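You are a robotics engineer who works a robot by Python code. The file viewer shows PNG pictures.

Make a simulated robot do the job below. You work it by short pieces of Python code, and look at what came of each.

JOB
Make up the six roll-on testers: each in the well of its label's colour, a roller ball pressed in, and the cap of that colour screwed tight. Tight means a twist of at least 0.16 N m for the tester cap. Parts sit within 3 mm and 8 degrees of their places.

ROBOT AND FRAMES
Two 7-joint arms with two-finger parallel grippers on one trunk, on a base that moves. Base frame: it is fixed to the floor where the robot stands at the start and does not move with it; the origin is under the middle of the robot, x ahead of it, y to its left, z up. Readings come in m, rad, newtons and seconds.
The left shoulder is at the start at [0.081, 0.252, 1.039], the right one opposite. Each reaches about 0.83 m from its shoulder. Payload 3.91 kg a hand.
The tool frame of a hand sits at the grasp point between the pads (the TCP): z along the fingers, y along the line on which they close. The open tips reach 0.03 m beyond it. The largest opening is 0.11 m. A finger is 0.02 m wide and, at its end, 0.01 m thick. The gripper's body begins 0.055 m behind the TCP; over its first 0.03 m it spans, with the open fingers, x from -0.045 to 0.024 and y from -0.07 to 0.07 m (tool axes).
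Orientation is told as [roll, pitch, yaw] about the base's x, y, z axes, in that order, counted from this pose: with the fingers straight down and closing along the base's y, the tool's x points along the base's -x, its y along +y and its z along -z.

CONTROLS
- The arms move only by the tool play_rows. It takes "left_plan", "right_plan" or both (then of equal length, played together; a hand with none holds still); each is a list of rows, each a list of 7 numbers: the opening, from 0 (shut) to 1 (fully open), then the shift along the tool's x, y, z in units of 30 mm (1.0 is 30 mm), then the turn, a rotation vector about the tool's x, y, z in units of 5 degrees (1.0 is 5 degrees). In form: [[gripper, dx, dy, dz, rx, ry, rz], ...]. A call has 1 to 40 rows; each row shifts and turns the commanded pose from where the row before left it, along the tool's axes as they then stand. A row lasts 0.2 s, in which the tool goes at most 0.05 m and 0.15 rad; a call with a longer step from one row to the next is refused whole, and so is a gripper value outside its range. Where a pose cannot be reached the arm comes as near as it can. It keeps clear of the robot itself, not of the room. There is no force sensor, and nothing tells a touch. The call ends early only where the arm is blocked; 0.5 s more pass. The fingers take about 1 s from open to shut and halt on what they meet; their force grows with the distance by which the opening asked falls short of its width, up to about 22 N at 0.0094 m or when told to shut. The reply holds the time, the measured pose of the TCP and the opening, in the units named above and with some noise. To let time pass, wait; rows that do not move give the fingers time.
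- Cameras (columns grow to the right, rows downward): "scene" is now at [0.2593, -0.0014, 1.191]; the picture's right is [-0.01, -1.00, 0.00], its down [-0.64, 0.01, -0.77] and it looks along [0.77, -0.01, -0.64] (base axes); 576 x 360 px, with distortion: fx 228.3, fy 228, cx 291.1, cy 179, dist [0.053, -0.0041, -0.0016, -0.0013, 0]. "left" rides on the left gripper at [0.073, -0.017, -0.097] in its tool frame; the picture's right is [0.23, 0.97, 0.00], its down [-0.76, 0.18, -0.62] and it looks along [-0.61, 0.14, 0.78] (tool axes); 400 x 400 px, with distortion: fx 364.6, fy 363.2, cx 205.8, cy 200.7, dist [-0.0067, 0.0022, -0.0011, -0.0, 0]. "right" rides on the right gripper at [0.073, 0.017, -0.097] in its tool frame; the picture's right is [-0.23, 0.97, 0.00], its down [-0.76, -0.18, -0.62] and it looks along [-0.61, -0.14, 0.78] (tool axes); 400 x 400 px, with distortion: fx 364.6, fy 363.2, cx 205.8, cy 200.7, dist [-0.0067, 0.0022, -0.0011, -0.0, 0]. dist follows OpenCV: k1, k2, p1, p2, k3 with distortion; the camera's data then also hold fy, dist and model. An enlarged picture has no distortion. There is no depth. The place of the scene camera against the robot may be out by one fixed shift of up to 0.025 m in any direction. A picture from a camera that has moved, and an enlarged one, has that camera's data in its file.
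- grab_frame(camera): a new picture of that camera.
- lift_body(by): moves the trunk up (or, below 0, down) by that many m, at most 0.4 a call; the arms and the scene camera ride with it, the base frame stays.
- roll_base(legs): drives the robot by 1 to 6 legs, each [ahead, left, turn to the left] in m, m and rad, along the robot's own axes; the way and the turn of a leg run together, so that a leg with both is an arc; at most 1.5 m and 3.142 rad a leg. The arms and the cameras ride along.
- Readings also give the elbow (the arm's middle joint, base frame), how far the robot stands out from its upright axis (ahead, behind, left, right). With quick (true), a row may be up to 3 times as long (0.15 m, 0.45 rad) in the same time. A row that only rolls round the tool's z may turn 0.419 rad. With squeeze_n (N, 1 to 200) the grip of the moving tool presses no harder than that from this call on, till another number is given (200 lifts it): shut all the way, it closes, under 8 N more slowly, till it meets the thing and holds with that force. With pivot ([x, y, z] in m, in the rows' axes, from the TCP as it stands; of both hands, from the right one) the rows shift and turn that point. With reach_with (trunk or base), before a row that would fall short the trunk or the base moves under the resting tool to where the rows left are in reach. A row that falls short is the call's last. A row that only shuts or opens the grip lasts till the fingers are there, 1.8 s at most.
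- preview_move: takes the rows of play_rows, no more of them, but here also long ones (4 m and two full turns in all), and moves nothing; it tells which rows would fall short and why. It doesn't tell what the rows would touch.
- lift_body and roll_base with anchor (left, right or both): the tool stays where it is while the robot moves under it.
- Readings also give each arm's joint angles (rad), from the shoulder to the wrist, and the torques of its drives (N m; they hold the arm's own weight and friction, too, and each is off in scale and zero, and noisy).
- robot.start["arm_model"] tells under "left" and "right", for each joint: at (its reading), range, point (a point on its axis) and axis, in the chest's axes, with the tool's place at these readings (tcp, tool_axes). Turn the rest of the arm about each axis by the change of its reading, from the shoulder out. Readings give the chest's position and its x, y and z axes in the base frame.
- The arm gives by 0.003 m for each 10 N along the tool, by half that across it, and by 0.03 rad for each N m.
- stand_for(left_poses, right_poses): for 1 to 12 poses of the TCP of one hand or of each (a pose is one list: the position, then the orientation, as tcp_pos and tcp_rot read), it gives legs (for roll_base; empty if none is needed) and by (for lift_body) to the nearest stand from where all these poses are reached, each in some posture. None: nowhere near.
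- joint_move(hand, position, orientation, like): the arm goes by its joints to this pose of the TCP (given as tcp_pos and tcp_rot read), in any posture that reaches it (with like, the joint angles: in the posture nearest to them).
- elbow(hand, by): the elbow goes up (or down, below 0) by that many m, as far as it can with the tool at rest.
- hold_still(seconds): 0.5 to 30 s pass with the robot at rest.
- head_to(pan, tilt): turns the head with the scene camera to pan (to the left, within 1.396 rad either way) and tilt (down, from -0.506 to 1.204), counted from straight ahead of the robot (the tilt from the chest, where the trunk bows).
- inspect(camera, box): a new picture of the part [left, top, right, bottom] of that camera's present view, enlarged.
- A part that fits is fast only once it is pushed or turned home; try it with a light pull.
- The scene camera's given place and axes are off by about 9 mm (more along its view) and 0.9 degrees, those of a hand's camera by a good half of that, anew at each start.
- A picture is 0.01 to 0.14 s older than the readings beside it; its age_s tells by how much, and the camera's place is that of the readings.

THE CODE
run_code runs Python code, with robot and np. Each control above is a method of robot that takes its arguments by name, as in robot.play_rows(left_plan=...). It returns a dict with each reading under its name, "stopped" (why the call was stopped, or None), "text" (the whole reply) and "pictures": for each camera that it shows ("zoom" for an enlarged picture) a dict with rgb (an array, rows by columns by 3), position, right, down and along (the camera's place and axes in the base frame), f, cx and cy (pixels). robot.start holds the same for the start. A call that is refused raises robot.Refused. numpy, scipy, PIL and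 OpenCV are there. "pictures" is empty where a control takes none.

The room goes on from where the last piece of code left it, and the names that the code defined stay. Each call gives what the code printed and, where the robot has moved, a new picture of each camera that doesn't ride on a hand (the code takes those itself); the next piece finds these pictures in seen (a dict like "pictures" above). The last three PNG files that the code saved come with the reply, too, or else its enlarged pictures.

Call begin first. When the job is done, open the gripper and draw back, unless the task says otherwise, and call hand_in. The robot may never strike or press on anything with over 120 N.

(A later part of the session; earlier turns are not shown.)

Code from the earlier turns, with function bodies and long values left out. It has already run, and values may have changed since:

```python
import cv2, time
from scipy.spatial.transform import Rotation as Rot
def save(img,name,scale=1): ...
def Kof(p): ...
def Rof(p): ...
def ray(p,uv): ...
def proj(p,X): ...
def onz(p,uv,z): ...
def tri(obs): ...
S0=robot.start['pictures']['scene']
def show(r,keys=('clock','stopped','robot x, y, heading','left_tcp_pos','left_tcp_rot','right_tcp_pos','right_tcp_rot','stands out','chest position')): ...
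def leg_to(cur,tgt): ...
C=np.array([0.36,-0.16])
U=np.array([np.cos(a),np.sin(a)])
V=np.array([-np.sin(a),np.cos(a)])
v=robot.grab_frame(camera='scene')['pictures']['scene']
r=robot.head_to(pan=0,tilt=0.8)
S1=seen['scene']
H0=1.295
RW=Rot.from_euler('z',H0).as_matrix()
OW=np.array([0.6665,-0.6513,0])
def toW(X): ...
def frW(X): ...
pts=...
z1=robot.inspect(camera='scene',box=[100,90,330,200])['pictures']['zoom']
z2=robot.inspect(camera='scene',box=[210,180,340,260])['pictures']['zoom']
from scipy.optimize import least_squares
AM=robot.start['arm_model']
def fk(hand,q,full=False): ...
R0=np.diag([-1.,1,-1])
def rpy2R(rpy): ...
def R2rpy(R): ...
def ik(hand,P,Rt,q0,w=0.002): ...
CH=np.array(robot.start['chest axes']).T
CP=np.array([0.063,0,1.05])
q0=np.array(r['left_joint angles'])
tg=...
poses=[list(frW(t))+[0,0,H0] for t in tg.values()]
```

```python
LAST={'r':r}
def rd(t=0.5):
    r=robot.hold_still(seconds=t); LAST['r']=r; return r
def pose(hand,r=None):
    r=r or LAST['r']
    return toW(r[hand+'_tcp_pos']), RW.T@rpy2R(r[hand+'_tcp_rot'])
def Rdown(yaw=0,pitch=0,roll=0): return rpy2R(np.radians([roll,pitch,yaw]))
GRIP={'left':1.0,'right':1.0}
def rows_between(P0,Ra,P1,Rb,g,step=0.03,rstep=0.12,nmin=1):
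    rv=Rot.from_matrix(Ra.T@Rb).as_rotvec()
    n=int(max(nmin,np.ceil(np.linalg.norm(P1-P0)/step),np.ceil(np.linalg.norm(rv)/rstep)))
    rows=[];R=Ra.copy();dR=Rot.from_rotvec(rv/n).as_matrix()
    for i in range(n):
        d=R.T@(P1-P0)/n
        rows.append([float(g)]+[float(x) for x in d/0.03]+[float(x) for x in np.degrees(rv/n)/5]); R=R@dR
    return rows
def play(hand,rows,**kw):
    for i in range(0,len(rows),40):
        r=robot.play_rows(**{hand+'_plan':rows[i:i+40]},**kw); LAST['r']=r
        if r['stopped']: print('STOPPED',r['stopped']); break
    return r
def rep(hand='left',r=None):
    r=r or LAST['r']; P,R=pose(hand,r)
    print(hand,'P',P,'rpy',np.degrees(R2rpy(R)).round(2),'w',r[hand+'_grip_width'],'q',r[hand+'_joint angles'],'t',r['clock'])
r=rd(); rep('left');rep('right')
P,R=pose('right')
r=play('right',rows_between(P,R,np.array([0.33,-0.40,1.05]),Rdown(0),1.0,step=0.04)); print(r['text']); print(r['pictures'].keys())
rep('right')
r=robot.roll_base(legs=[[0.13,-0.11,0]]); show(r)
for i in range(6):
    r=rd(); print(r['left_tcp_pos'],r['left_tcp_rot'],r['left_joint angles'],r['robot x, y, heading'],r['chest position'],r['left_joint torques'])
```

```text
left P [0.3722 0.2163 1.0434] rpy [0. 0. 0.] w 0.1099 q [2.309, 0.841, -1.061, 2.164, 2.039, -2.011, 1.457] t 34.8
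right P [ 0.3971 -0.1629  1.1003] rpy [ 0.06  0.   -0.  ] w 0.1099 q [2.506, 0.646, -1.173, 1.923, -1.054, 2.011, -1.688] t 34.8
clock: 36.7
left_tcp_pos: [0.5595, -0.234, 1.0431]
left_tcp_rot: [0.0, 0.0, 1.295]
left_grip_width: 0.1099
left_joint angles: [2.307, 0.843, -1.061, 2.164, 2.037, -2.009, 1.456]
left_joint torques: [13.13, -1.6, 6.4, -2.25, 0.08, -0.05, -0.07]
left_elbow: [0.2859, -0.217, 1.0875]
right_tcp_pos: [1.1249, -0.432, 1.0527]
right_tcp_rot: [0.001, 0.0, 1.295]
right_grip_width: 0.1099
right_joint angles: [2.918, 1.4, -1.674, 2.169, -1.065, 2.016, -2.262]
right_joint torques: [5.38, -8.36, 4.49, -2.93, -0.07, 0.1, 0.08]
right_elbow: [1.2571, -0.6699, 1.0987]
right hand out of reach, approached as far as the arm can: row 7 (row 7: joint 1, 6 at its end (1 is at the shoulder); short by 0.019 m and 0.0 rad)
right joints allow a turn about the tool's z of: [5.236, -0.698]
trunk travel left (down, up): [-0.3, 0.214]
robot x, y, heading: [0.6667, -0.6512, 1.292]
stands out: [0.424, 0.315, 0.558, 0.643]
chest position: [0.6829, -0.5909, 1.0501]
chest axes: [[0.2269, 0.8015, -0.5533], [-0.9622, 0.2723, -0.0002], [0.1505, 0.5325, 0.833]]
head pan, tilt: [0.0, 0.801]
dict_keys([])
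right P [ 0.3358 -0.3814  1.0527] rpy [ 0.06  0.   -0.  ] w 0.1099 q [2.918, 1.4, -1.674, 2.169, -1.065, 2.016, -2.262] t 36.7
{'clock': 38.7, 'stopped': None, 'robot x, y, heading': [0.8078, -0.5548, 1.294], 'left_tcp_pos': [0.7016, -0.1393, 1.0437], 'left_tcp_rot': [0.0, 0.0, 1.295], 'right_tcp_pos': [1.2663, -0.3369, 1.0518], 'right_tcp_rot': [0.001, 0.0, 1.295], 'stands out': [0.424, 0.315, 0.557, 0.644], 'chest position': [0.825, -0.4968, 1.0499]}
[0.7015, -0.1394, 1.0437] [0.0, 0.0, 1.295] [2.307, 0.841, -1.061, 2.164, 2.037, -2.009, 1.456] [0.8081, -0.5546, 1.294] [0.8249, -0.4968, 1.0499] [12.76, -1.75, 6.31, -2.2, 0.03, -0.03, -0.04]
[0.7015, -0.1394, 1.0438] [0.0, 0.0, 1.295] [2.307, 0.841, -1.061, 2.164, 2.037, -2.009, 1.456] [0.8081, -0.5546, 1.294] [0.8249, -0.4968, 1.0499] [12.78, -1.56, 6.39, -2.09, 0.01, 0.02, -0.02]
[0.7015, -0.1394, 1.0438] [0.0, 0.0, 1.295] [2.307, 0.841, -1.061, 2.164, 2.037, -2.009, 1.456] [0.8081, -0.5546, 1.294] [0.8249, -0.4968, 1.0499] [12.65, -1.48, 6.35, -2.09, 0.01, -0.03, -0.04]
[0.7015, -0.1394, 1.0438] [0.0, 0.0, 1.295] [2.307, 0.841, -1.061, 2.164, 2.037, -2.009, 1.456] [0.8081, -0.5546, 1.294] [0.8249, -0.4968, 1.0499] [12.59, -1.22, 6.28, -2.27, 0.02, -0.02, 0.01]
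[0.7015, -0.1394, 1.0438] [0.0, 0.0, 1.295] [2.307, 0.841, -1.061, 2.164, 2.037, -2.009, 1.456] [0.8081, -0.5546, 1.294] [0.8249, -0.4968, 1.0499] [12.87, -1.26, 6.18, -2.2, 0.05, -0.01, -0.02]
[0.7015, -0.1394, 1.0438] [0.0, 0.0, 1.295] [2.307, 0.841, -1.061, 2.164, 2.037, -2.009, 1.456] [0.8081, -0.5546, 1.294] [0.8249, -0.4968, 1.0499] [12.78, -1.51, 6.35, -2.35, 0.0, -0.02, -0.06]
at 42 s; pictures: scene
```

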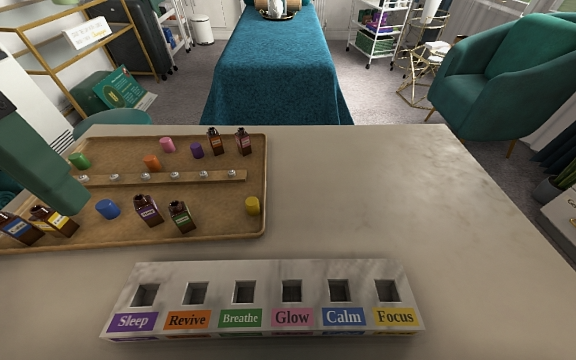

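```python
STD=('clock','left_','right_','trunk travel','robot x','stands out','chest ','head pan')
def extra(r):
    return [l for l in r['text'].split('\n') if not l.startswith(STD)]
def play(hand,rows,**kw):
    for i in range(0,len(rows),40):
        r=robot.play_rows(**{hand+'_plan':rows[i:i+40]},**kw); LAST['r']=r
        ex=[l for l in extra(r) if 'joints allow a turn' not in l]
        if r['stopped'] or ex:
            print('!!',r['stopped'],ex); r['bad']=True; break
    return r
r=robot.lift_body(by=0.08); LAST['r']=r; print(r['text'])
print(toW(r['chest position']),RW.T@np.array(r['chest axes']).T)
p=robot.grab_frame(camera='scene')['pictures']['scene']; print(toW(p['position']))
z=robot.inspect(camera='left',box=[0,0,200,200])['pictures']['zoom']; print({k:(v if k!='rgb' else v.shape) for k,v in z.items()})
```

```text
clock: 43.2
left_tcp_pos: [0.7018, -0.1387, 1.1219]
left_tcp_rot: [0.0, 0.001, 1.295]
left_grip_width: 0.1099
left_joint angles: [2.231, 0.834, -1.089, 2.121, 2.014, -2.009, 1.415]
left_joint torques: [13.34, -1.88, 6.61, -2.21, 0.11, -0.14, 0.02]
left_elbow: [0.4263, -0.1342, 1.17]
right_tcp_pos: [1.2656, -0.3362, 1.1313]
right_tcp_rot: [0.0, 0.004, 1.294]
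right_grip_width: 0.1099
right_joint angles: [2.791, 1.368, -1.656, 2.128, -1.086, 2.009, -2.279]
right_joint torques: [5.52, -8.09, 4.54, -3.54, -0.06, 0.12, 0.05]
right_elbow: [1.3943, -0.5755, 1.1803]
trunk travel left (down, up): [-0.381, 0.134]
robot x, y, heading: [0.8081, -0.5546, 1.294]
stands out: [0.422, 0.297, 0.555, 0.641]
chest position: [0.8199, -0.5094, 1.1262]
chest axes: [[0.2394, 0.846, -0.4764], [-0.9622, 0.2724, 0.0], [0.1298, 0.4584, 0.8792]]
head pan, tilt: [0.0, 0.801]
[ 0.1783 -0.109   1.1262] [[ 0.8792  0.0001  0.4764]
 [ 0.      1.     -0.0001]
 [-0.4764  0.      0.8792]]
[ 0.3568 -0.1093  1.2634]
{'position': array([ 0.699 , -0.2126,  1.2193]), 'right': array([-0.9991,  0.0439,  0.0026]), 'down': array([0.036 , 0.7821, 0.6221]), 'along': array([ 0.0253,  0.6215, -0.7829]), 'f': 725.4, 'cx': 410.5, 'cy': 401.0, 'age_s': 0.115, 'rgb': (400, 400, 3)}
at 43 s; pictures: scene, 050_zoom.png
```

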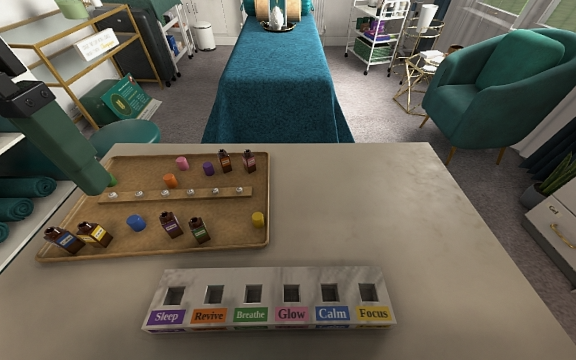

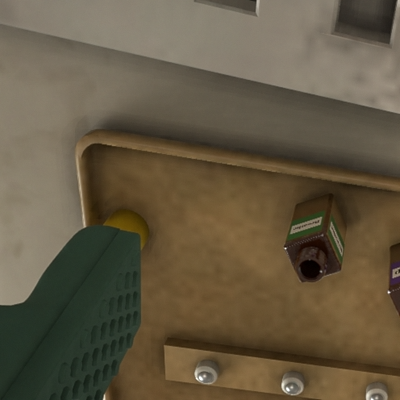

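```python
CMD={}
LOG=[]
def sync(hand): CMD[hand]=pose(hand)
def move(hand,P=None,R=None,g=None,step=0.03,rstep=0.12,nmin=1,settle=0,**kw):
    P0,Ra=CMD[hand]; P=P0 if P is None else np.array(P,float); R=Ra if R is None else R
    if g is not None: GRIP[hand]=g
    rows=rows_between(P0,Ra,P,R,GRIP[hand],step,rstep,nmin)+[[float(GRIP[hand]),0,0,0,0,0,0]]*settle
    r=play(hand,rows,**kw)
    if r.get('bad'): sync(hand); rep(hand)
    else: CMD[hand]=(P.copy(),R.copy())
    return r
def shot(cam,box=None,scale=2):
    """stitched sharp picture, pinhole, in the W frame"""
    Wd,Hd=(576,360) if cam=='scene' else (400,400)
    f0,cx0,cy0=(228.3,291.1,179.) if cam=='scene' else (364.6,205.8,200.7)
    if box is None: box=[0,0,Wd,Hd if cam=='scene' else 340]
    l,t,rr,b=box; w=int((rr-l)*scale);h=int((b-t)*scale)
    f=f0*scale; cx=(cx0-l)*scale; cy=(cy0-t)*scale
    tw,th=Wd/scale,Hd/scale
    nx=max(1,int(np.ceil((rr-l-tw)/(tw*0.94)-1e-6))+1); ny=max(1,int(np.ceil((b-t-th)/(th*0.94)-1e-6))+1)
    acc=np.zeros((h,w,3),np.float32); ws=np.zeros((h,w),np.float32)
    xs=np.linspace(l,rr-tw,nx) if nx>1 else [min(max(0,(l+rr-tw)/2),Wd-tw)]
    ys=np.linspace(t,b-th,ny) if ny>1 else [min(max(0,(t+b-th)/2),Hd-th)]
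    for y in ys:
        for x in xs:
            z=robot.inspect(camera=cam,box=[int(round(x)),int(round(y)),min(Wd,int(round(x+tw))),min(Hd,int(round(y+th)))])['pictures']['zoom']
            s=f/z['f']; M=np.array([[s,0,cx-s*z['cx']],[0,s,cy-s*z['cy']]])
            hh,ww=z['rgb'].shape[:2]
            m=np.minimum.outer(np.minimum(np.arange(hh),np.arange(hh)[::-1]),np.minimum(np.arange(ww),np.arange(ww)[::-1])).astype(np.float32)+0.01
            m=cv2.warpAffine(m**2,M,(w,h)); acc+=cv2.warpAffine(z['rgb'].astype(np.float32),M,(w,h),flags=cv2.INTER_CUBIC,borderMode=cv2.BORDER_REPLICATE)*m[...,None]; ws+=m
    img=np.clip(acc/np.maximum(ws,1e-9)[...,None],0,255).astype(np.uint8)
    Rc=RW.T@Rof(z); pos=toW(z['position'])
    p=dict(cam=cam,rgb=img,f=f,cx=cx,cy=cy,gpos=pos,gR=Rc,meas={h_:pose(h_) for h_ in ('left','right')},cmd=dict(CMD))
    return calib(p)
HE={c:np.zeros(6) for c in ('left','right','scene')}
def calib(p):
    x=HE[p['cam']]; R=p['gR']@Rot.from_rotvec(x[3:]).as_matrix()
    p['position']=p['gpos']+p['gR']@x[:3]; p['right'],p['down'],p['along']=R.T
    return p
sync('left');sync('right')
CMD['left']=(CMD['left'][0],Rdown(0))
r=move('left',(0.47,-0.045,0.97),Rdown(0)); rep()
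t0=time.time(); p=shot('left',scale=2); print(time.time()-t0); save(p['rgb'],'a.png')
print(rd()['clock'])
```

```text
left P [ 0.4689 -0.0436  0.9707] rpy [0. 0. 0.] w 0.1099 q [2.213, 0.456, -1.536, 2.234, 1.728, -1.571, 1.782] t 45.4
7.412079334259033
45.9
at 46 s; pictures: scene, a.png
```

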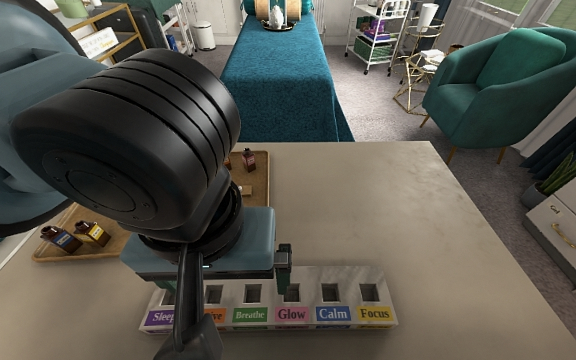

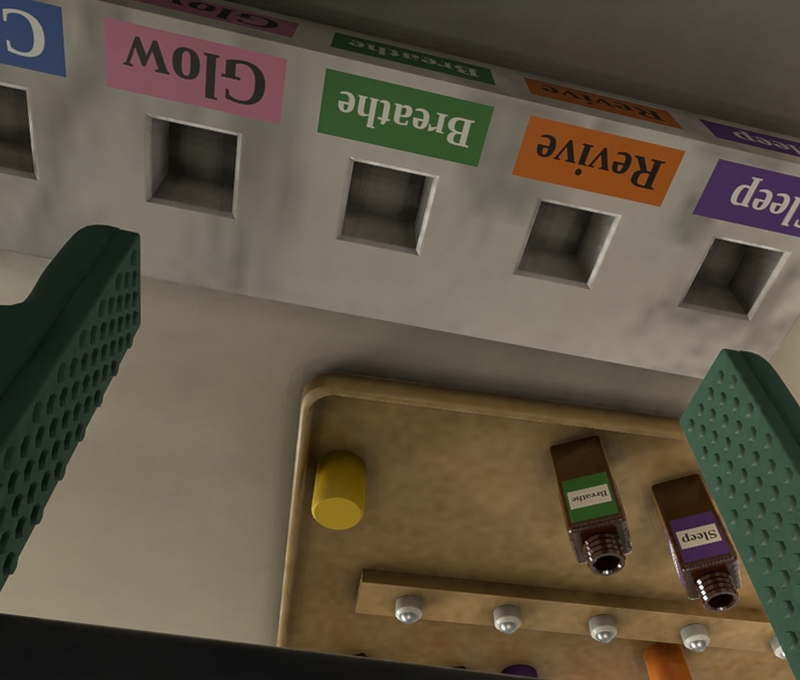

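```python
CAL=[p]
T=np.array([0.475,-0.045,0.845])
NOMC=np.array([0.073,-0.017,-0.097])
def viewpose(T,R,dist,dirt=(-0.50,0.115,0.86)):
    d=np.array(dirt);d/=np.linalg.norm(d)
    return np.array(T)-R@(NOMC+d*dist)
for yaw,pitch,roll,dist in [(45,0,0,0.21),(0,0,0,0.19),(-45,0,0,0.22),(-90,0,0,0.20),(-135,0,0,0.22),(-180,0,0,0.20),(-180,0,0,0.26),(-100,-15,0,0.24),(-60,15,0,0.24),(0,0,15,0.24),(0,-18,0,0.24)]:
    R=Rdown(0,pitch,roll)@Rot.from_euler('z',-np.radians(yaw)).as_matrix()
    P=viewpose(T,R,dist)
    tipz=min((P+R@np.array([0,s*0.065,0.03]))[2] for s in (-1,1))
    assert tipz>0.875,tipz
    r=move('left',P,R,settle=1); rep()
    if r.get('bad'): break
    CAL.append(shot('left',scale=2,box=[0,0,400,300]))
save(np.vstack([np.hstack([cv2.resize(c['rgb'][:600],(400,300)) for c in CAL[i:i+4]]) for i in range(0,len(CAL)//4*4,4)]),'a.png')
```

```text
left P [ 0.4573 -0.0722  0.9269] rpy [ 0.17 -0.06 45.09] w 0.1099 q [2.143, 0.353, -1.639, 2.218, 1.604, -1.494, 2.649] t 48.0
left P [ 0.4535 -0.049   0.911 ] rpy [-0.17  0.   -0.11] w 0.1099 q [2.121, 0.424, -1.672, 2.283, 1.555, -1.48, 1.855] t 49.8
left P [ 0.4441 -0.0237  0.9374] rpy [ -0.11  -0.23 -44.86] w 0.1099 q [2.168, 0.511, -1.614, 2.368, 1.632, -1.508, 1.068] t 51.5
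left P [ 0.4698 -0.0171  0.9199] rpy [ -0.06  -0.17 -89.9 ] w 0.1099 q [2.114, 0.546, -1.644, 2.3, 1.567, -1.504, 0.183] t 53.3
left P [ 0.4955 -0.013   0.9371] rpy [   0.     -0.11 -135.16] w 0.1099 q [2.149, 0.565, -1.62, 2.224, 1.623, -1.525, -0.702] t 55.2
left P [ 0.5013 -0.0369  0.9195] rpy [   0.17    0.   -179.97] w 0.1099 q [2.082, 0.482, -1.635, 2.154, 1.559, -1.51, -1.471] t 57.1
left P [ 0.5328 -0.0311  0.9699] rpy [   0.29   -0.29 -179.85] w 0.1099 q [2.154, 0.501, -1.552, 2.054, 1.677, -1.585, -1.585] t 58.1
!! None ['left hand out of reach, approached as far as the arm can: row 12 (row 12: joint 4 at its end (1 is at the shoulder); short by 0.01 m and 0.122 rad)']
left P [ 0.4533 -0.0002  0.9518] rpy [  13.41    3.15 -106.4 ] w 0.1099 q [2.185, 0.579, -1.606, 2.515, 1.426, -1.58, 0.073] t 61.0
left P [ 0.4533 -0.0002  0.9518] rpy [  13.41    3.15 -106.4 ] w 0.1099 q [2.185, 0.579, -1.606, 2.515, 1.426, -1.58, 0.073] t 61.0
at 61 s; pictures: scene, a.png
```

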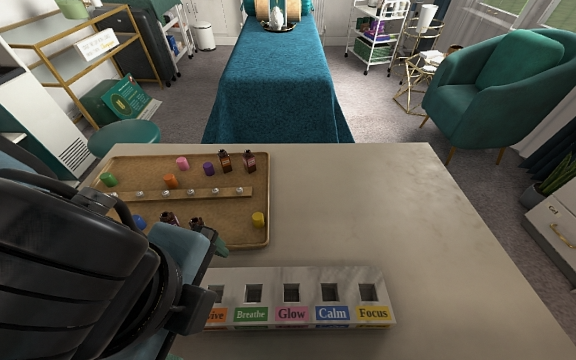

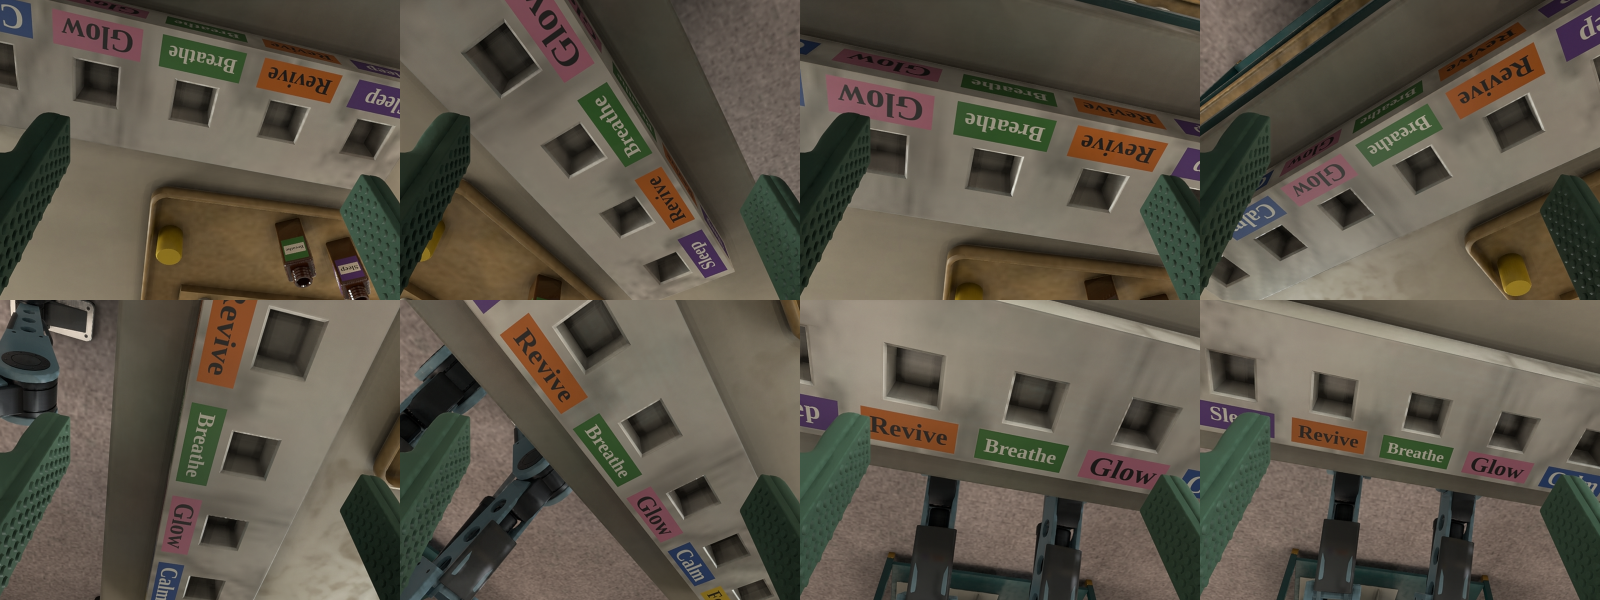

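```python
CAL.append(shot('left',scale=2,box=[0,0,400,300]))
for yaw,pitch,roll,dist in [(-90,18,0,0.23),(0,15,0,0.22),(0,0,18,0.24),(0,0,-12,0.24),(0,0,0,0.20)]:
    R=Rdown(0,pitch,roll)@Rot.from_euler('z',-np.radians(yaw)).as_matrix()
    P=viewpose(T,R,dist)
    tipz=min((P+R@np.array([0,s*0.065,0.03]))[2] for s in (-1,1))
    assert tipz>0.875,tipz
    r=move('left',P,R,settle=1); rep()
    CAL.append(shot('left',scale=2,box=[0,0,400,300]))
    if r.get('bad'): break
for c in CAL:
    Pm,Rm=c['meas']['left']; Pc,Rc=c['cmd']['left']
    print('cam in meas',Rm.T@(c['gpos']-Pm),'in cmd',Rc.T@(c['gpos']-Pc),np.degrees(Rot.from_matrix(Rm.T@c['gR']).as_rotvec()).round(2),np.degrees(Rot.from_matrix(Rc.T@c['gR']).as_rotvec()).round(2))
def ortho(p,x0,x1,y0,y1,z,res=0.0002):
    xs=np.arange(x1,x0,-res); ys=np.arange(y1,y0,-res)
    Yg,Xg=np.meshgrid(ys,xs); Pw=np.stack([Xg,Yg,np.full_like(Xg,z)],-1)
    Xc=(Pw-p['position'])@Rof(p)
    u=p['f']*Xc[...,0]/Xc[...,2]+p['cx']; v=p['f']*Xc[...,1]/Xc[...,2]+p['cy']
    return cv2.remap(p['rgb'],u.astype(np.float32),v.astype(np.float32),cv2.INTER_CUBIC)
os_=[ortho(c,0.43,0.53,-0.16,0.07,0.845,0.0005) for c in CAL]
while len(os_)%3: os_.append(os_[0]*0)
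save(np.vstack([np.hstack(os_[i:i+3]) for i in range(0,len(os_),3)]),'a.png')
```

```text
left P [ 0.4969 -0.0025  0.9432] rpy [-17.99   0.23 -89.84] w 0.1099 q [2.066, 0.574, -1.574, 2.028, 1.888, -1.607, -0.11] t 62.7
left P [ 0.4636 -0.0534  0.9433] rpy [ 0.17 15.01  0.52] w 0.1099 q [2.231, 0.422, -1.728, 2.091, 1.927, -1.403, 1.614] t 65.8
left P [ 0.4289 -0.0884  0.9445] rpy [18.39 -0.11  0.4 ] w 0.1099 q [2.37, 0.059, -1.789, 2.091, 1.873, -1.548, 1.955] t 67.2
left P [ 0.4279 -0.0336  0.9526] rpy [-12.03  -0.11   0.06] w 0.1099 q [2.306, 0.602, -1.73, 2.464, 1.623, -1.203, 1.855] t 68.7
left P [ 0.4497 -0.0518  0.9196] rpy [0.11 0.23 0.  ] w 0.1099 q [2.281, 0.387, -1.813, 2.286, 1.628, -1.319, 1.868] t 69.7
cam in meas [ 0.0712 -0.0193 -0.0971] in cmd [ 0.0723 -0.0179 -0.0978] [-32.52 -25.72  73.69] [-32.52 -25.72  73.69]
cam in meas [ 0.0719 -0.0187 -0.098 ] in cmd [ 0.0718 -0.0187 -0.0965] [-32.45 -25.79  73.71] [-32.65 -25.7   73.66]
cam in meas [ 0.0726 -0.0182 -0.0973] in cmd [ 0.0723 -0.0169 -0.0972] [-32.64 -25.65  73.79] [-32.48 -25.79  73.85]
cam in meas [ 0.0717 -0.0169 -0.0984] in cmd [ 0.0721 -0.0154 -0.0986] [-32.42 -25.75  73.86] [-32.49 -25.96  73.64]
cam in meas [ 0.0723 -0.0168 -0.0969] in cmd [ 0.0736 -0.016  -0.0968] [-32.58 -25.78  73.86] [-32.66 -25.92  73.7 ]
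cam in meas [ 0.0737 -0.0156 -0.0986] in cmd [ 0.0742 -0.0153 -0.0987] [-32.43 -25.66  73.61] [-32.48 -25.81  73.74]
cam in meas [ 0.0746 -0.0147 -0.0979] in cmd [ 0.0741 -0.0171 -0.0976] [-32.62 -25.93  73.77] [-32.77 -25.81  73.79]
cam in meas [ 0.0756 -0.0159 -0.0981] in cmd [ 0.077  -0.0177 -0.0962] [-32.35 -25.75  73.87] [-32.81 -25.76  73.75]
cam in meas [ 0.0718 -0.0155 -0.0965] in cmd [ 0.0718 -0.0155 -0.0965] [-32.5  -25.83  73.85] [-32.5  -25.83  73.85]
cam in meas [ 0.0729 -0.0142 -0.0966] in cmd [ 0.0732 -0.0146 -0.0964] [-32.46 -25.96  73.77] [-32.39 -25.74  73.6 ]
cam in meas [ 0.0726 -0.0172 -0.0965] in cmd [ 0.0721 -0.0181 -0.0966] [-32.47 -25.89  73.82] [-32.58 -25.69  73.36]
cam in meas [ 0.0729 -0.0175 -0.0975] in cmd [ 0.072  -0.0187 -0.0963] [-32.38 -25.85  73.76] [-32.77 -25.45  73.48]
cam in meas [ 0.0723 -0.0176 -0.0978] in cmd [ 0.0727 -0.0183 -0.0962] [-32.49 -25.72  73.81] [-32.55 -25.84  73.74]
cam in meas [ 0.0733 -0.017  -0.0949] in cmd [ 0.0714 -0.0181 -0.095 ] [-32.52 -25.89  73.82] [-32.46 -25.63  73.9 ]
at 70 s; pictures: scene, a.png
```

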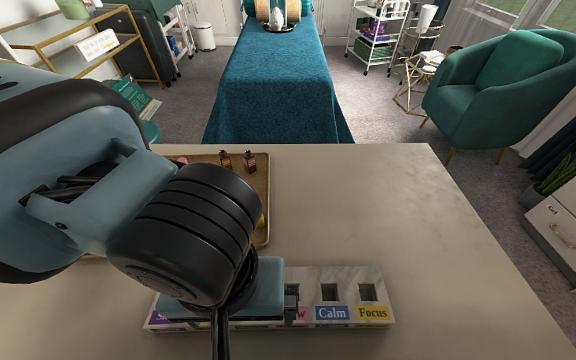

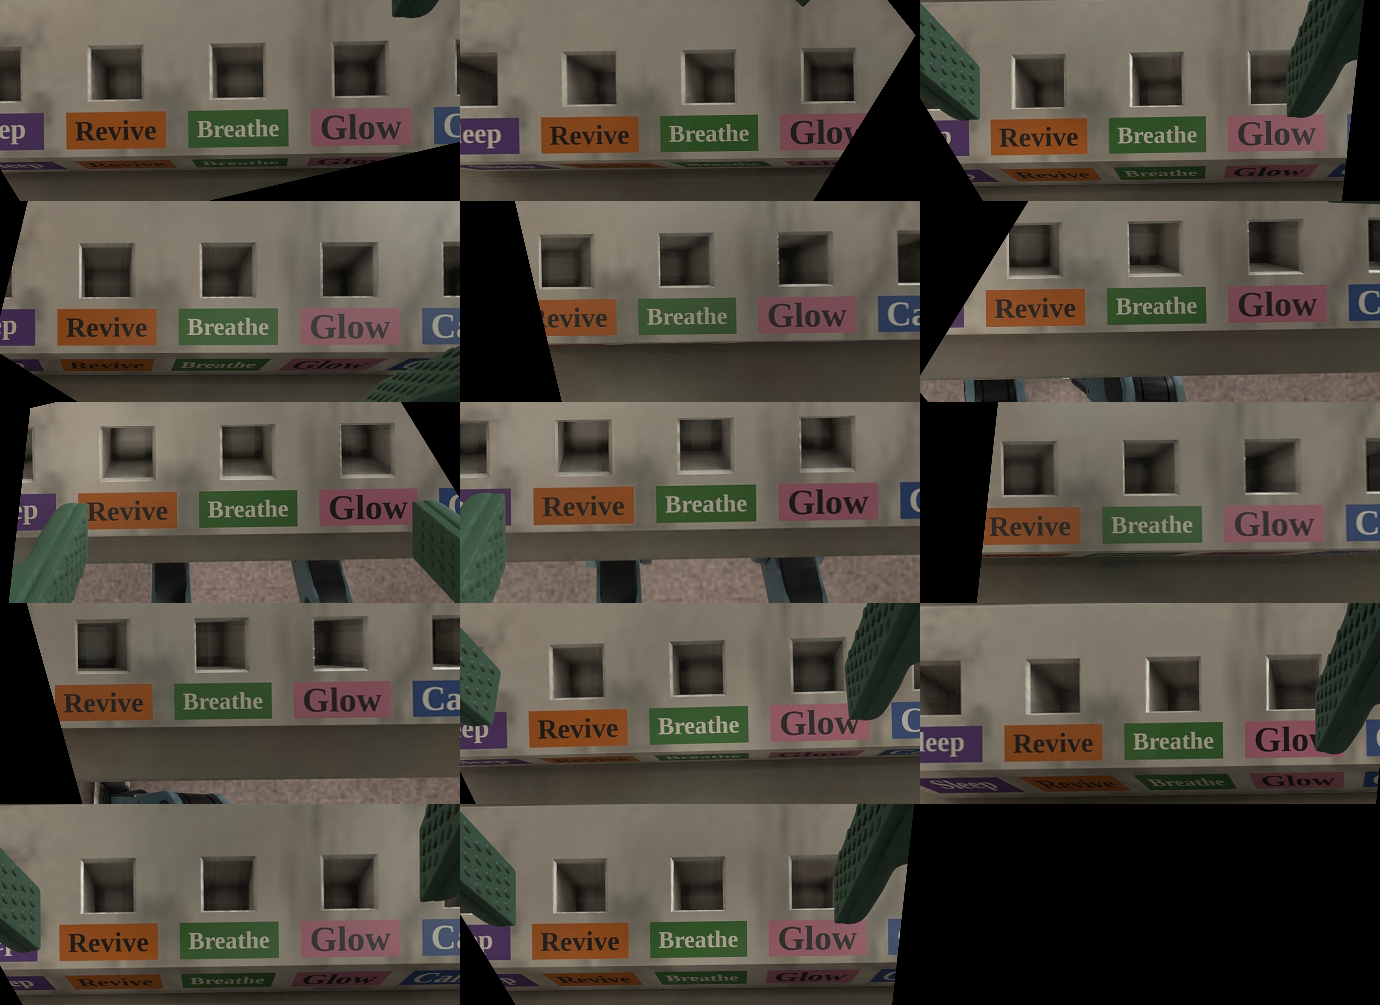

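```python
from scipy import ndimage as ndi
def sample(p,Pw,img=None):
    Xc=(Pw-p['position'])@Rof(p)
    u=p['f']*Xc[...,0]/Xc[...,2]+p['cx']; v=p['f']*Xc[...,1]/Xc[...,2]+p['cy']
    im=p['rgb'] if img is None else img
    return cv2.remap(im.astype(np.float32),u.astype(np.float32),v.astype(np.float32),cv2.INTER_LINEAR,borderMode=cv2.BORDER_CONSTANT,borderValue=(np.nan,)*4)
def edgefit(p,A,B,z,w=0.0025,chroma=True):
    """A,B: xy ends of an edge on plane z. returns point,dir,rms"""
    A=np.array(A);B=np.array(B);d=(B-A)/np.linalg.norm(B-A);n=np.array([-d[1],d[0]])
    ts=np.linspace(0.12,0.88,30); ss=np.arange(-w,w,0.00005)
    G=A+ts[:,None,None]*(B-A)+ss[None,:,None]*n
    I=sample(p,np.concatenate([G,np.full(G.shape[:2]+(1,),z)],-1))
    if np.isnan(I).any(): return None
    g=np.linalg.norm(ndi.gaussian_filter1d(I,4,axis=1,order=1),axis=2)
    g=ndi.uniform_filter1d(g,3,axis=0)
    k=g.argmax(1); s=ss[k]; L=ts*np.linalg.norm(B-A)
    ok=np.abs(s-np.median(s))<0.0008
    if ok.sum()<26: return None
    c=np.polyfit(L[ok],s[ok],1); rms=np.std(np.polyval(c,L[ok])-s[ok])
    return A+c[1]*n,d+c[0]*n,rms
def inter(l1,l2):
    t=np.linalg.solve(np.array([l1[1],-l2[1]]).T,l2[0]-l1[0]); return l1[0]+t[0]*l1[1]
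def greenc(p,z):
    o=ortho(p,0.43,0.53,-0.10,0.01,z,0.0005).astype(int)
    m=(o[...,1]>o[...,0]*1.25)&(o[...,1]>o[...,2]*1.15)
    m=ndi.binary_opening(ndi.binary_fill_holes(ndi.binary_closing(m)),np.ones((20,30)))
    lab,n=ndi.label(m); best=None
    for i in range(1,n+1):
        a=(lab==i).sum()
        if best is None or abs(a-3600)<best[0]: best=(abs(a-3600),np.array(ndi.center_of_mass(lab==i)))
    return np.array([0.53,0.01])-best[1]*0.0005
def labels(p,z,cen,ang=0.012,pitch=0.0615,hw=0.0247,hh=0.009,w=0.002):
    out={}
    ey=np.array([-np.sin(ang),np.cos(ang)])*-1; ex=np.array([np.cos(ang),np.sin(ang)])
    for k in range(6):
        c=cen+(k-2)*pitch*ey
        cs=[c+sx*hh*ex+sy*hw*ey for sx,sy in ((1,-1),(1,1),(-1,1),(-1,-1))]
        ls=[edgefit(p,cs[i],cs[(i+1)%4],z,w) for i in range(4)]
        for i in range(4):
            a,b=ls[i-1],ls[i]
            if a is None or b is None or max(a[2],b[2])>0.00008: continue
            X=inter(a,b); out[(k,i)]=proj(p,np.r_[X,z])[0]
    return out
OBS=[]
for c in CAL:
    cen=greenc(c,0.845); o=labels(c,0.845,cen); OBS.append(o); print(cen,len(o))
def BA(views,OBS,x0=np.zeros(6),sp=0.0,iters=2):
    keys=sorted({k for o in OBS for k in o if sum(k in o2 for o2 in OBS)>=2})
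    X0=np.array([np.mean([onz(c,o[k],0.845) for c,o in zip(views,OBS) if k in o],0) for k in keys])
    idx={k:i for i,k in enumerate(keys)}
    def f(x):
        he=x[:6];X=x[6:].reshape(-1,3);res=[]
        Rh=Rot.from_rotvec(he[3:]).as_matrix()
        for c,o in zip(views,OBS):
            ks=[k for k in o if k in idx]
            if not ks: continue
            Xc=(X[[idx[k] for k in ks]]-(c['gpos']+c['gR']@he[:3]))@(c['gR']@Rh)
            res.append((c['f']*Xc[:,:2]/Xc[:,2:]+[c['cx'],c['cy']]-np.array([o[k] for k in ks])).ravel())
        return np.concatenate(res)
    s=least_squares(f,np.r_[x0,X0.ravel()],loss='soft_l1',f_scale=1.0,x_scale=0.001)
    return s.x[:6],dict(zip(keys,s.x[6:].reshape(-1,3))),s.fun
he,PT,res=BA(CAL,OBS); print(he[:3],np.degrees(he[3:]),np.median(np.abs(res)),np.std(res))
for k,v in PT.items(): print(k,v)
```

```text
[ 0.4659 -0.049 ] 12
[ 0.4636 -0.0547] 12
[ 0.4628 -0.0485] 8
[ 0.4674 -0.0436] 13
[ 0.4726 -0.0436] 8
[ 0.4778 -0.0481] 14
[ 0.4768 -0.0538] 8
[ 0.4794 -0.053 ] 13
[ 0.4688 -0.0457] 14
[ 0.4812 -0.0413] 10
[ 0.4691 -0.0492] 9
[ 0.4612 -0.0567] 11
[ 0.4619 -0.044 ] 13
[ 0.4625 -0.049 ] 8
[-0.0058 -0.0094  0.0055] [-0.413   0.18    0.8515] 1.0286225924638757 1.6028113217296283
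(0, 1) [0.4798 0.0549 0.8185]
(0, 2) [0.4605 0.0573 0.8166]
(1, 0) [0.4798 0.0409 0.8194]
(1, 1) [ 0.4796 -0.0129  0.819 ]
(1, 2) [ 0.4598 -0.013   0.8191]
(1, 3) [0.4599 0.0408 0.8194]
(2, 0) [ 0.4796 -0.0249  0.8189]
(2, 1) [ 0.4795 -0.0786  0.8192]
(2, 2) [ 0.4597 -0.0786  0.8191]
(2, 3) [ 0.4597 -0.025   0.8189]
(3, 0) [ 0.4796 -0.0907  0.8193]
(3, 1) [ 0.4798 -0.1447  0.819 ]
(3, 2) [ 0.4598 -0.1446  0.8188]
(3, 3) [ 0.4597 -0.0907  0.8191]
(4, 0) [ 0.4791 -0.1558  0.8206]
(4, 3) [ 0.4597 -0.1604  0.8172]
at 70 s; pictures: none, as the robot has not moved
```

```python
HE['left']=he
for c in CAL: calib(c)
OBS=[labels(c,0.819,np.array([0.4696,-0.0518]),0.0,0.066,0.027,0.010,0.0018) for c in CAL]; print([len(o) for o in OBS])
he,PT,res=BA(CAL,OBS,he); print(he[:3],np.degrees(he[3:]),np.median(np.abs(res)),np.std(res))
def labelmodel(par,k,i):
    cx,cy,cz,ang,pitch,hw,hh=par
    ey=-np.array([-np.sin(ang),np.cos(ang)]); ex=np.array([np.cos(ang),np.sin(ang)])
    sx,sy=((1,-1),(1,1),(-1,1),(-1,-1))[i]
    return np.r_[np.array([cx,cy])+((k-2)*pitch+sy*hw)*ey+sx*hh*ex,cz]
par=least_squares(lambda x:np.concatenate([labelmodel(x,*k)-v for k,v in PT.items()]),[0.47,-0.05,0.819,0,0.066,0.027,0.01],loss='soft_l1',f_scale=0.0003).x; print(par)
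HE['left']=he
for c,o in zip(CAL,OBS):
    calib(c); X=np.array([labelmodel(par,*k) for k in o]); uv=np.array(list(o.values()))
    def f(x):
        Xc=(X-c['position']-x[:3])@(Rot.from_rotvec(x[3:]).as_matrix()@Rof(c))
        return (c['f']*Xc[:,:2]/Xc[:,2:]+[c['cx'],c['cy']]-uv).ravel()
    s=least_squares(f,np.zeros(6),x_scale=0.001); 
    shift=np.mean([onz(c,u,par[2])-x for u,x in zip(uv,X)],0)
    print('dpos mm',(s.x[:3]*1000).round(2),'drot',np.degrees(s.x[3:]).round(2),'rms',s.fun.std().round(2),'shift',(shift*1000).round(2))
```

```text
[12, 12, 10, 13, 9, 16, 8, 13, 14, 14, 10, 12, 13, 10]
[-0.0053 -0.0095  0.0056] [-0.3852  0.0107  1.0589] 0.9907263842524969 1.5375772774410994
[ 0.4698 -0.0517  0.8184 -0.0054  0.0672  0.0275  0.01  ]
dpos mm [8.77 0.77 7.67] drot [-0.19  2.35 -0.16] rms 0.29 shift [-0.18 -0.06  0.  ]
dpos mm [-0.18 -1.97  4.21] drot [-0.12  0.34 -0.08] rms 0.31 shift [ 0.28 -0.4   0.  ]
dpos mm [3.77 0.22 7.2 ] drot [-0.22  1.78 -0.1 ] rms 0.24 shift [-0.19 -0.09  0.  ]
dpos mm [3.88 1.16 6.09] drot [-0.19  1.76  0.36] rms 0.28 shift [0.6  0.21 0.  ]
dpos mm [2.07 2.48 1.52] drot [-0.37  0.44 -0.22] rms 0.34 shift [-0.28  0.78  0.  ]
dpos mm [-0.71  1.37  4.23] drot [ 0.19 -0.59 -0.26] rms 0.36 shift [ 0.17 -0.36  0.  ]
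dpos mm [-2.7   1.67  5.61] drot [-0.17 -1.67  0.16] rms 0.14 shift [-1.54 -0.27  0.  ]
dpos mm [-4.45 -1.16  8.34] drot [ 0.21 -1.54 -0.13] rms 0.18 shift [0.52 0.52 0.  ]
dpos mm [1.44 3.82 2.3 ] drot [-0.26  0.38 -0.06] rms 0.29 shift [-0.27 -0.27  0.  ]
dpos mm [1.17 1.42 3.92] drot [ 0.02  0.16 -0.21] rms 0.29 shift [0.7  1.62 0.  ]
dpos mm [ 8.06 -0.42  7.15] drot [ 0.22  2.26 -0.56] rms 0.31 shift [-0.54 -1.01  0.  ]
dpos mm [ 1.12 -2.12  5.09] drot [-0.02  0.61  0.05] rms 0.26 shift [-0.94 -0.82  0.  ]
dpos mm [5.47 2.68 9.01] drot [-0.35  2.08 -0.2 ] rms 0.18 shift [ 0.42 -0.28  0.  ]
dpos mm [ 3.96 -0.13  8.42] drot [-0.11  1.86  0.05] rms 0.21 shift [-0.32 -0.57  0.  ]
at 70 s; pictures: none, as the robot has not moved
```

```python
for k,v in PT.items(): print(k,v,sum(k in o for o in OBS))
def jointfit(views,OBS,src='given',sp=0.0006,sr=0.002):
    def basepose(c):
        if src=='given': return c['gpos'],c['gR']
        P,R=c[src]['left']; return P+R@NC,R@NR
    def f(x):
        he=x[:6];par=x[6:13];d=x[13:].reshape(-1,6);res=[]
        Rh=Rot.from_rotvec(he[3:]).as_matrix()
        for c,o,di in zip(views,OBS,d):
            X=np.array([labelmodel(par,*k) for k in o]); gp,gR=basepose(c)
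            dR=Rot.from_rotvec(di[3:]).as_matrix(); tcp=gp-gR@NR.T@NC
            pos=tcp+di[:3]+dR@(gp-tcp+gR@he[:3])
            Xc=(X-pos)@(dR@gR@Rh)
            res.append((c['f']*Xc[:,:2]/Xc[:,2:]+[c['cx'],c['cy']]-np.array(list(o.values()))).ravel()/0.3)
        return np.concatenate(res+[(d/np.r_[[sp]*3,[sr]*3]).ravel()])
    s=least_squares(f,np.r_[he,0.47,-0.0517,0.819,0,0.066,0.027,0.01,np.zeros(6*len(views))],x_scale=0.001,loss='soft_l1',f_scale=3)
    cov=np.linalg.inv(s.jac.T@s.jac)
    return s,np.sqrt(np.diag(cov))
NC=np.mean([c['meas']['left'][1].T@(c['gpos']-c['meas']['left'][0]) for c in CAL],0)
NR=Rot.from_matrix([c['meas']['left'][1].T@c['gR'] for c in CAL]).mean().as_matrix(); print(NC,NR.T)
FIT={}
for src in ('given','meas','cmd'):
    s,sd=jointfit(CAL,OBS,src); FIT[src]=s
    print(src,s.cost,'he',s.x[:3],np.degrees(s.x[3:6]),'sd',sd[:3],'par',s.x[6:13],sd[6:13])
    d=s.x[13:].reshape(-1,6); print(d[:,:3].std(0)*1000,np.degrees(d[:,3:].std(0)),s.fun[:-6*len(CAL)].std()*0.3)
print(np.c_[FIT['given'].x[13:].reshape(-1,6)[:,:3]*1000,np.degrees(FIT['given'].x[13:].reshape(-1,6)[:,3:])].round(2))
```

```text
(0, 0) [0.4814 0.1111 0.8159] 2
(0, 1) [0.4804 0.0543 0.8178] 3
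(0, 2) [0.4612 0.0568 0.8155] 2
(0, 3) [0.4613 0.1112 0.816 ] 2
(1, 0) [0.4801 0.041  0.8185] 10
(1, 1) [ 0.4797 -0.0129  0.8187] 13
(1, 2) [ 0.4599 -0.0129  0.8186] 13
(1, 3) [0.4602 0.041  0.8186] 10
(2, 0) [ 0.4796 -0.0249  0.8186] 14
(2, 1) [ 0.4793 -0.0786  0.8188] 14
(2, 2) [ 0.4595 -0.0786  0.8187] 14
(2, 3) [ 0.4598 -0.0249  0.8186] 14
(3, 0) [ 0.4795 -0.0908  0.8188] 10
(3, 1) [ 0.4794 -0.1449  0.8184] 8
(3, 2) [ 0.4593 -0.1445  0.8184] 10
(3, 3) [ 0.4595 -0.0907  0.8187] 12
(4, 0) [ 0.4794 -0.157   0.8185] 5
(4, 1) [ 0.4792 -0.2151  0.816 ] 3
(4, 2) [ 0.459  -0.2149  0.816 ] 3
(4, 3) [ 0.4593 -0.1597  0.8161] 4
[ 0.0728 -0.0168 -0.0973] [[ 0.2268  0.9739  0.0001]
 [-0.7618  0.1775 -0.623 ]
 [-0.6068  0.1413  0.7822]]
given 45.95231816850054 he [-0.006 -0.008  0.003] [-0.1507  0.3218  0.3271] sd [0.0006 0.0008 0.002 ] par [ 0.4698 -0.0518  0.8187  0.0103  0.0666  0.0272  0.01  ] [0.0002 0.0002 0.0011 0.0051 0.0005 0.0002 0.0001]
[0.4427 0.4378 0.6527] [0.0447 0.0383 0.2042] 0.08309192070594007
meas 45.86473352843559 he [-0.0057 -0.008   0.0042] [-0.1134  0.2936  0.383 ] sd [0.0006 0.0008 0.002 ] par [ 0.4687 -0.0507  0.82    0.009   0.0658  0.0269  0.0099] [0.0002 0.0002 0.0011 0.0051 0.0005 0.0002 0.0001]
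[0.5478 0.4935 0.5085] [0.0484 0.0415 0.1971] 0.08642351765712519
cmd 40.665295815223175 he [-0.006  -0.0088  0.0041] [-0.1544  0.3352  0.3988] sd [0.0006 0.0007 0.0019] par [ 0.4685 -0.0513  0.8188  0.0082  0.0662  0.027   0.01  ] [0.0002 0.0002 0.0011 0.0051 0.0005 0.0002 0.0001]
[0.2727 0.3068 0.4526] [0.087  0.0294 0.1842] 0.09101545421764909
[[ 0.6   0.66 -0.16  0.06 -0.05 -0.03]
 [-0.3  -0.63  0.21 -0.03  0.01  0.  ]
 [ 0.06  0.01  0.21 -0.04  0.01 -0.02]
 [-0.37 -0.43 -0.96 -0.07  0.05  0.53]
 [ 0.43 -0.22 -0.29  0.03 -0.01 -0.03]
 [-0.33  0.2  -0.9  -0.02  0.02 -0.16]
 [ 0.7   0.09 -1.13  0.04 -0.06  0.03]
 [-0.75 -0.5  -0.17 -0.01  0.06 -0.03]
 [ 0.21  0.82 -0.26  0.05 -0.03  0.1 ]
 [-0.48 -0.31  0.79 -0.07  0.07 -0.03]
 [ 0.12  0.31  0.6   0.07  0.   -0.5 ]
 [ 0.64 -0.52  0.48  0.01 -0.05  0.03]
 [-0.28  0.43  0.34 -0.02  0.02  0.02]
 [-0.21  0.12  1.15  0.02  0.02  0.1 ]]
at 70 s; pictures: none, as the robot has not moved
```

```python
CAL2=[]
def Ry(yaw): return Rdown(yaw)
for Ty,yaw,dist,pitch in [(0.08,0,0.20,0),(0.07,-90,0.21,0),(0.07,-180,0.20,0),(-0.05,-180,0.21,0),(-0.22,-180,0.20,0),(-0.22,-90,0.21,0),(-0.23,0,0.19,0),(-0.22,0,0.24,15),(-0.15,45,0.22,0),(-0.12,0,0.26,0),(-0.05,0,0.19,0)]:
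    R=Rdown(0,pitch,0)@Rot.from_euler('z',-np.radians(yaw)).as_matrix()
    P=viewpose((0.485,Ty,0.819),R,dist)
    tipz=min((P+R@np.array([0,s*0.065,0.03]))[2] for s in (-1,1))
    assert tipz>0.85,tipz
    r=move('left',P,R); rd(0.6); rep()
    CAL2.append(shot('left',scale=2,box=[0,0,388,200]))
    if r.get('bad'): break
```

```text
left P [0.4584 0.0749 0.8926] rpy [0.06 0.29 0.  ] w 0.1099 q [2.281, 0.84, -1.955, 2.449, 1.497, -1.319, 1.592] t 71.8
left P [0.4783 0.102  0.9012] rpy [ -0.11   0.06 -89.73] w 0.1099 q [2.311, 0.932, -1.977, 2.4, 1.525, -1.323, -0.122] t 75.6
left P [0.5117 0.0761 0.8934] rpy [  -0.17    0.17 -179.85] w 0.1099 q [2.304, 0.801, -1.993, 2.265, 1.545, -1.278, -1.707] t 79.4
left P [ 0.5169 -0.043   0.902 ] rpy [  -0.17    0.17 -179.85] w 0.1099 q [2.281, 0.424, -1.873, 2.096, 1.634, -1.293, -1.506] t 81.3
left P [ 0.5135 -0.2129  0.8933] rpy [  -0.17    0.17 -179.85] w 0.1099 q [2.187, -0.08, -1.801, 1.651, 1.676, -1.325, -1.435] t 83.6
left P [ 0.4782 -0.1886  0.9005] rpy [  0.11   0.11 -89.78] w 0.1099 q [2.283, -0.031, -1.834, 1.838, 1.716, -1.258, 0.25] t 87.3
left P [ 0.4648 -0.2351  0.8847] rpy [0.11 0.11 0.06] w 0.1099 q [2.334, -0.208, -1.908, 1.707, 1.799, -1.161, 1.822] t 91.1
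left P [ 0.4686 -0.2292  0.9354] rpy [ 0.17 14.95 -0.06] w 0.1099 q [2.274, -0.127, -1.773, 1.581, 2.049, -1.332, 1.6] t 92.8
left P [ 0.4658 -0.1816  0.9114] rpy [ 0.06  0.   45.26] w 0.1099 q [2.492, -0.084, -1.979, 1.894, 1.89, -1.042, 2.588] t 95.1
left P [ 0.4283 -0.1327  0.9451] rpy [0.   0.23 0.23] w 0.1099 q [2.513, 0.08, -1.861, 2.133, 1.85, -1.138, 1.927] t 97.5
left P [ 0.4614 -0.0547  0.8845] rpy [0.   0.23 0.23] w 0.1099 q [2.428, 0.286, -2.073, 2.227, 1.635, -1.052, 1.836] t 99.4
at 99 s; pictures: scene, 193_zoom.png, 196_zoom.png, 197_zoom.png
```

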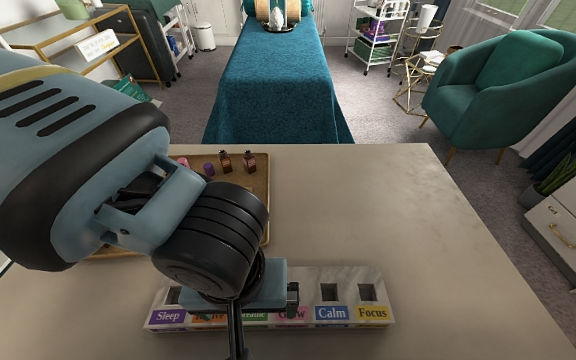

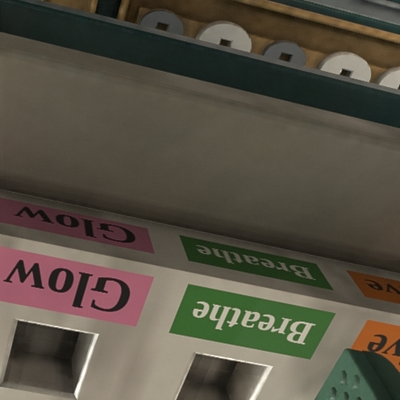

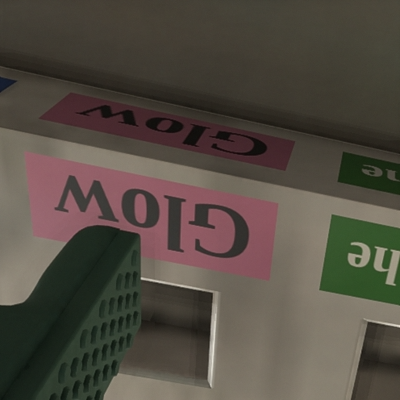

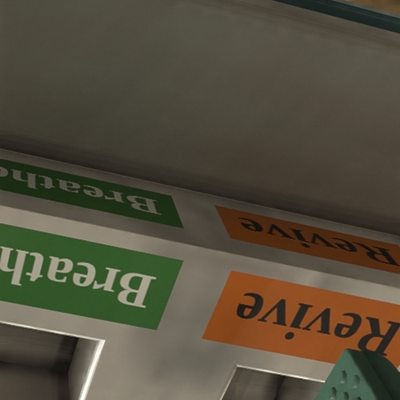

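```python
HE['left']=FIT['given'].x[:6]; he=HE['left']
for c in CAL2: calib(c)
OBS2=[labels(c,0.8187,np.array([0.4697,-0.0518]),0.006,0.066,0.027,0.010,0.0022) for c in CAL2]; print([len(o) for o in OBS2])
keep=[i for i,o in enumerate(OBS2) if len(o)>=4]
V2=[CAL2[i] for i in keep];O2=[OBS2[i] for i in keep]
for src in ('given','meas','cmd'):
    s,sd=jointfit(V2+CAL[8:],O2+OBS[8:],src); FIT[src]=s
    print(src,s.cost,'he',s.x[:3],np.degrees(s.x[3:6]),'sd',sd[:3],'par',s.x[6:13],sd[6:13])
    d=s.x[13:].reshape(-1,6); print(d[:,:3].std(0)*1000,np.degrees(d[:,3:].std(0)),s.fun[:-d.size].std()*0.3)
    print(np.c_[d[:,:3]*1000,np.degrees(d[:,3:])].round(2))
```

```text
[6, 4, 1, 1, 2, 4, 8, 8, 4, 12, 5]
given 35.84783674400137 he [-0.0051 -0.0081  0.005 ] [-0.1255  0.1205  0.5169] sd [0.0004 0.0007 0.0009] par [ 0.47   -0.0517  0.8185  0.0058  0.0659  0.0269  0.01  ] [0.0003 0.0003 0.001  0.0018 0.0001 0.     0.    ]
[0.4844 0.5934 0.4409] [0.0434 0.0308 0.1557] 0.08537797161662244
[[-0.57 -0.39 -0.09 -0.05  0.02  0.05]
 [-0.36  0.31 -0.07  0.01  0.01 -0.02]
 [ 0.61 -0.9   0.68 -0.07 -0.02  0.07]
 [-0.94  0.05 -0.28 -0.06  0.01 -0.02]
 [-0.34  0.61  0.64  0.05  0.02  0.02]
 [ 0.09 -0.09  0.24  0.02 -0.01 -0.03]
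 [ 0.52 -0.61 -0.55 -0.07 -0.03 -0.14]
 [-0.12  1.31 -0.32 -0.    0.03  0.1 ]
 [ 0.28  0.8  -0.74  0.05 -0.03  0.12]
 [-0.45 -0.6   0.25  0.    0.05 -0.03]
 [ 0.32  0.17  0.09  0.07 -0.01 -0.53]
 [ 0.89 -0.54 -0.1  -0.01 -0.07 -0.01]
 [ 0.08  0.22 -0.42  0.01  0.01  0.03]
 [-0.02 -0.16  0.7   0.03  0.01  0.11]]
meas 36.76748619643469 he [-0.005  -0.0078  0.0035] [-0.1233  0.1329  0.5078] sd [0.0004 0.0007 0.0009] par [ 0.4689 -0.0508  0.8203  0.0067  0.066   0.027   0.01  ] [0.0003 0.0003 0.001  0.0017 0.0001 0.     0.    ]
[0.6391 0.4247 0.5957] [0.0412 0.029  0.1489] 0.0843554260319719
[[-0.12 -0.12  0.79 -0.03 -0.    0.06]
 [-0.42 -0.09  0.27 -0.03  0.02  0.02]
 [ 0.3   0.68  0.72 -0.01 -0.   -0.  ]
 [-0.81  0.01 -0.39  0.03  0.02 -0.06]
 [ 0.01 -0.98 -0.25 -0.1  -0.01  0.05]
 [-0.38  0.1  -1.09 -0.02  0.03 -0.02]
 [ 0.43 -0.53 -0.34 -0.02 -0.03 -0.05]
 [ 1.89  0.38  0.68  0.01 -0.03  0.03]
 [ 0.29 -0.15 -0.57  0.03 -0.03  0.07]
 [-0.07 -0.28  0.03 -0.04  0.04 -0.01]
 [-0.23  0.4  -0.12  0.06  0.03 -0.53]
 [ 0.45 -0.26  0.19 -0.05 -0.05  0.06]
 [-0.13  0.36  0.86  0.03  0.    0.04]
 [-0.73  0.42 -0.81  0.04  0.05  0.09]]
cmd 24.95910286902442 he [-0.0054 -0.0083  0.0047] [-0.0598  0.2357  0.6016] sd [0.0004 0.0007 0.0009] par [ 0.4687 -0.051   0.8196  0.0038  0.0659  0.0269  0.01  ] [0.0003 0.0003 0.001  0.0017 0.0001 0.     0.    ]
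[0.2435 0.3117 0.3552] [0.0495 0.034  0.1104] 0.09189861018792095
[[-0.13  0.42  0.28 -0.01  0.02 -0.04]
 [ 0.03 -0.12 -0.05 -0.01  0.01  0.12]
 [ 0.18  0.32 -0.33  0.01  0.    0.04]
 [-0.15 -0.26 -0.24  0.04 -0.   -0.15]
 [ 0.28  0.24 -0.73 -0.   -0.03 -0.14]
 [-0.1   0.2  -0.11 -0.01 -0.    0.06]
 [-0.23 -0.4  -0.05 -0.1   0.02  0.04]
 [-0.27  0.3   0.55 -0.02  0.04  0.11]
 [-0.09 -0.24 -0.05 -0.03  0.01 -0.09]
 [-0.09  0.24 -0.02  0.05  0.06  0.03]
 [ 0.13  0.29  0.47  0.07 -0.01 -0.21]
 [ 0.65 -0.07  0.44  0.08 -0.1   0.2 ]
 [-0.27 -0.48  0.25 -0.09  0.   -0.01]
 [ 0.11 -0.46 -0.42  0.03  0.02 -0.06]]
at 99 s; pictures: none, as the robot has not moved
```

```python
he=FIT['cmd'].x[:6]; RPAR=FIT['cmd'].x[6:13].copy()
CAMP=NC+NR@he[:3]; CAMR=NR@Rot.from_rotvec(he[3:]).as_matrix(); print(CAMP)
HE['left']=he
def calib(p):
    if p['cam']=='left':
        P,R=p['cmd']['left']; p['position']=P+R@CAMP; p['right'],p['down'],p['along']=(R@CAMR).T
    else:
        x=HE[p['cam']]; R=p['gR']@Rot.from_rotvec(x[3:]).as_matrix()
        p['position']=p['gpos']+p['gR']@x[:3]; p['right'],p['down'],p['along']=R.T
    return p
for c in CAL+CAL2: calib(c)
def draw(img,p,pts,col=(255,0,0),closed=True,th=1):
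    uv=proj(p,pts); cv2.polylines(img,[np.round(uv*16).astype(np.int32)],closed,col,th,cv2.LINE_AA,4)
def mark(img,p,pts,col=(255,0,0),s=6):
    for u in proj(p,pts): cv2.drawMarker(img,(int(round(u[0])),int(round(u[1]))),col,cv2.MARKER_CROSS,s*2,1)
def grip(g,hand='left',n=1,**kw):
    GRIP[hand]=g; return play(hand,[[float(g),0,0,0,0,0,0]]*n,**kw)
move('left',(0.47,-0.05,0.93),Rdown(0)); r=grip(0.03/0.11); rd(0.6); rep()
p=shot('left',box=[110,60,310,260],scale=4); FING=p
P,R=CMD['left']; w=LAST['r']['left_grip_width']
im=p['rgb'].copy()
for s in (-1,1):
    draw(im,p,[P+R@np.array([x,s*y,0.03]) for x,y in ((-.01,w/2),(.01,w/2),(.01,w/2+.01),(-.01,w/2+.01))])
    draw(im,p,[P+R@np.array([x,s*w/2,z]) for x,z in ((-.01,0.03),(.01,0.03),(.01,0),(-.01,0))],(255,255,0))
save(im,'a.png',1.3)
oo=[ortho(c,0.45,0.52,-0.09,-0.01,RPAR[2],0.0002) for c in (CAL2[3],CAL2[9],CAL[10])]
save(np.hstack(oo),'b.png')
```

```text
[ 0.075  -0.0229 -0.0884]
left P [ 0.4683 -0.0496  0.9291] rpy [0.   0.23 0.23] w 0.0299 q [2.517, 0.34, -2.004, 2.231, 1.775, -1.108, 1.749] t 101.7
at 102 s; pictures: scene, a.png, b.png
```

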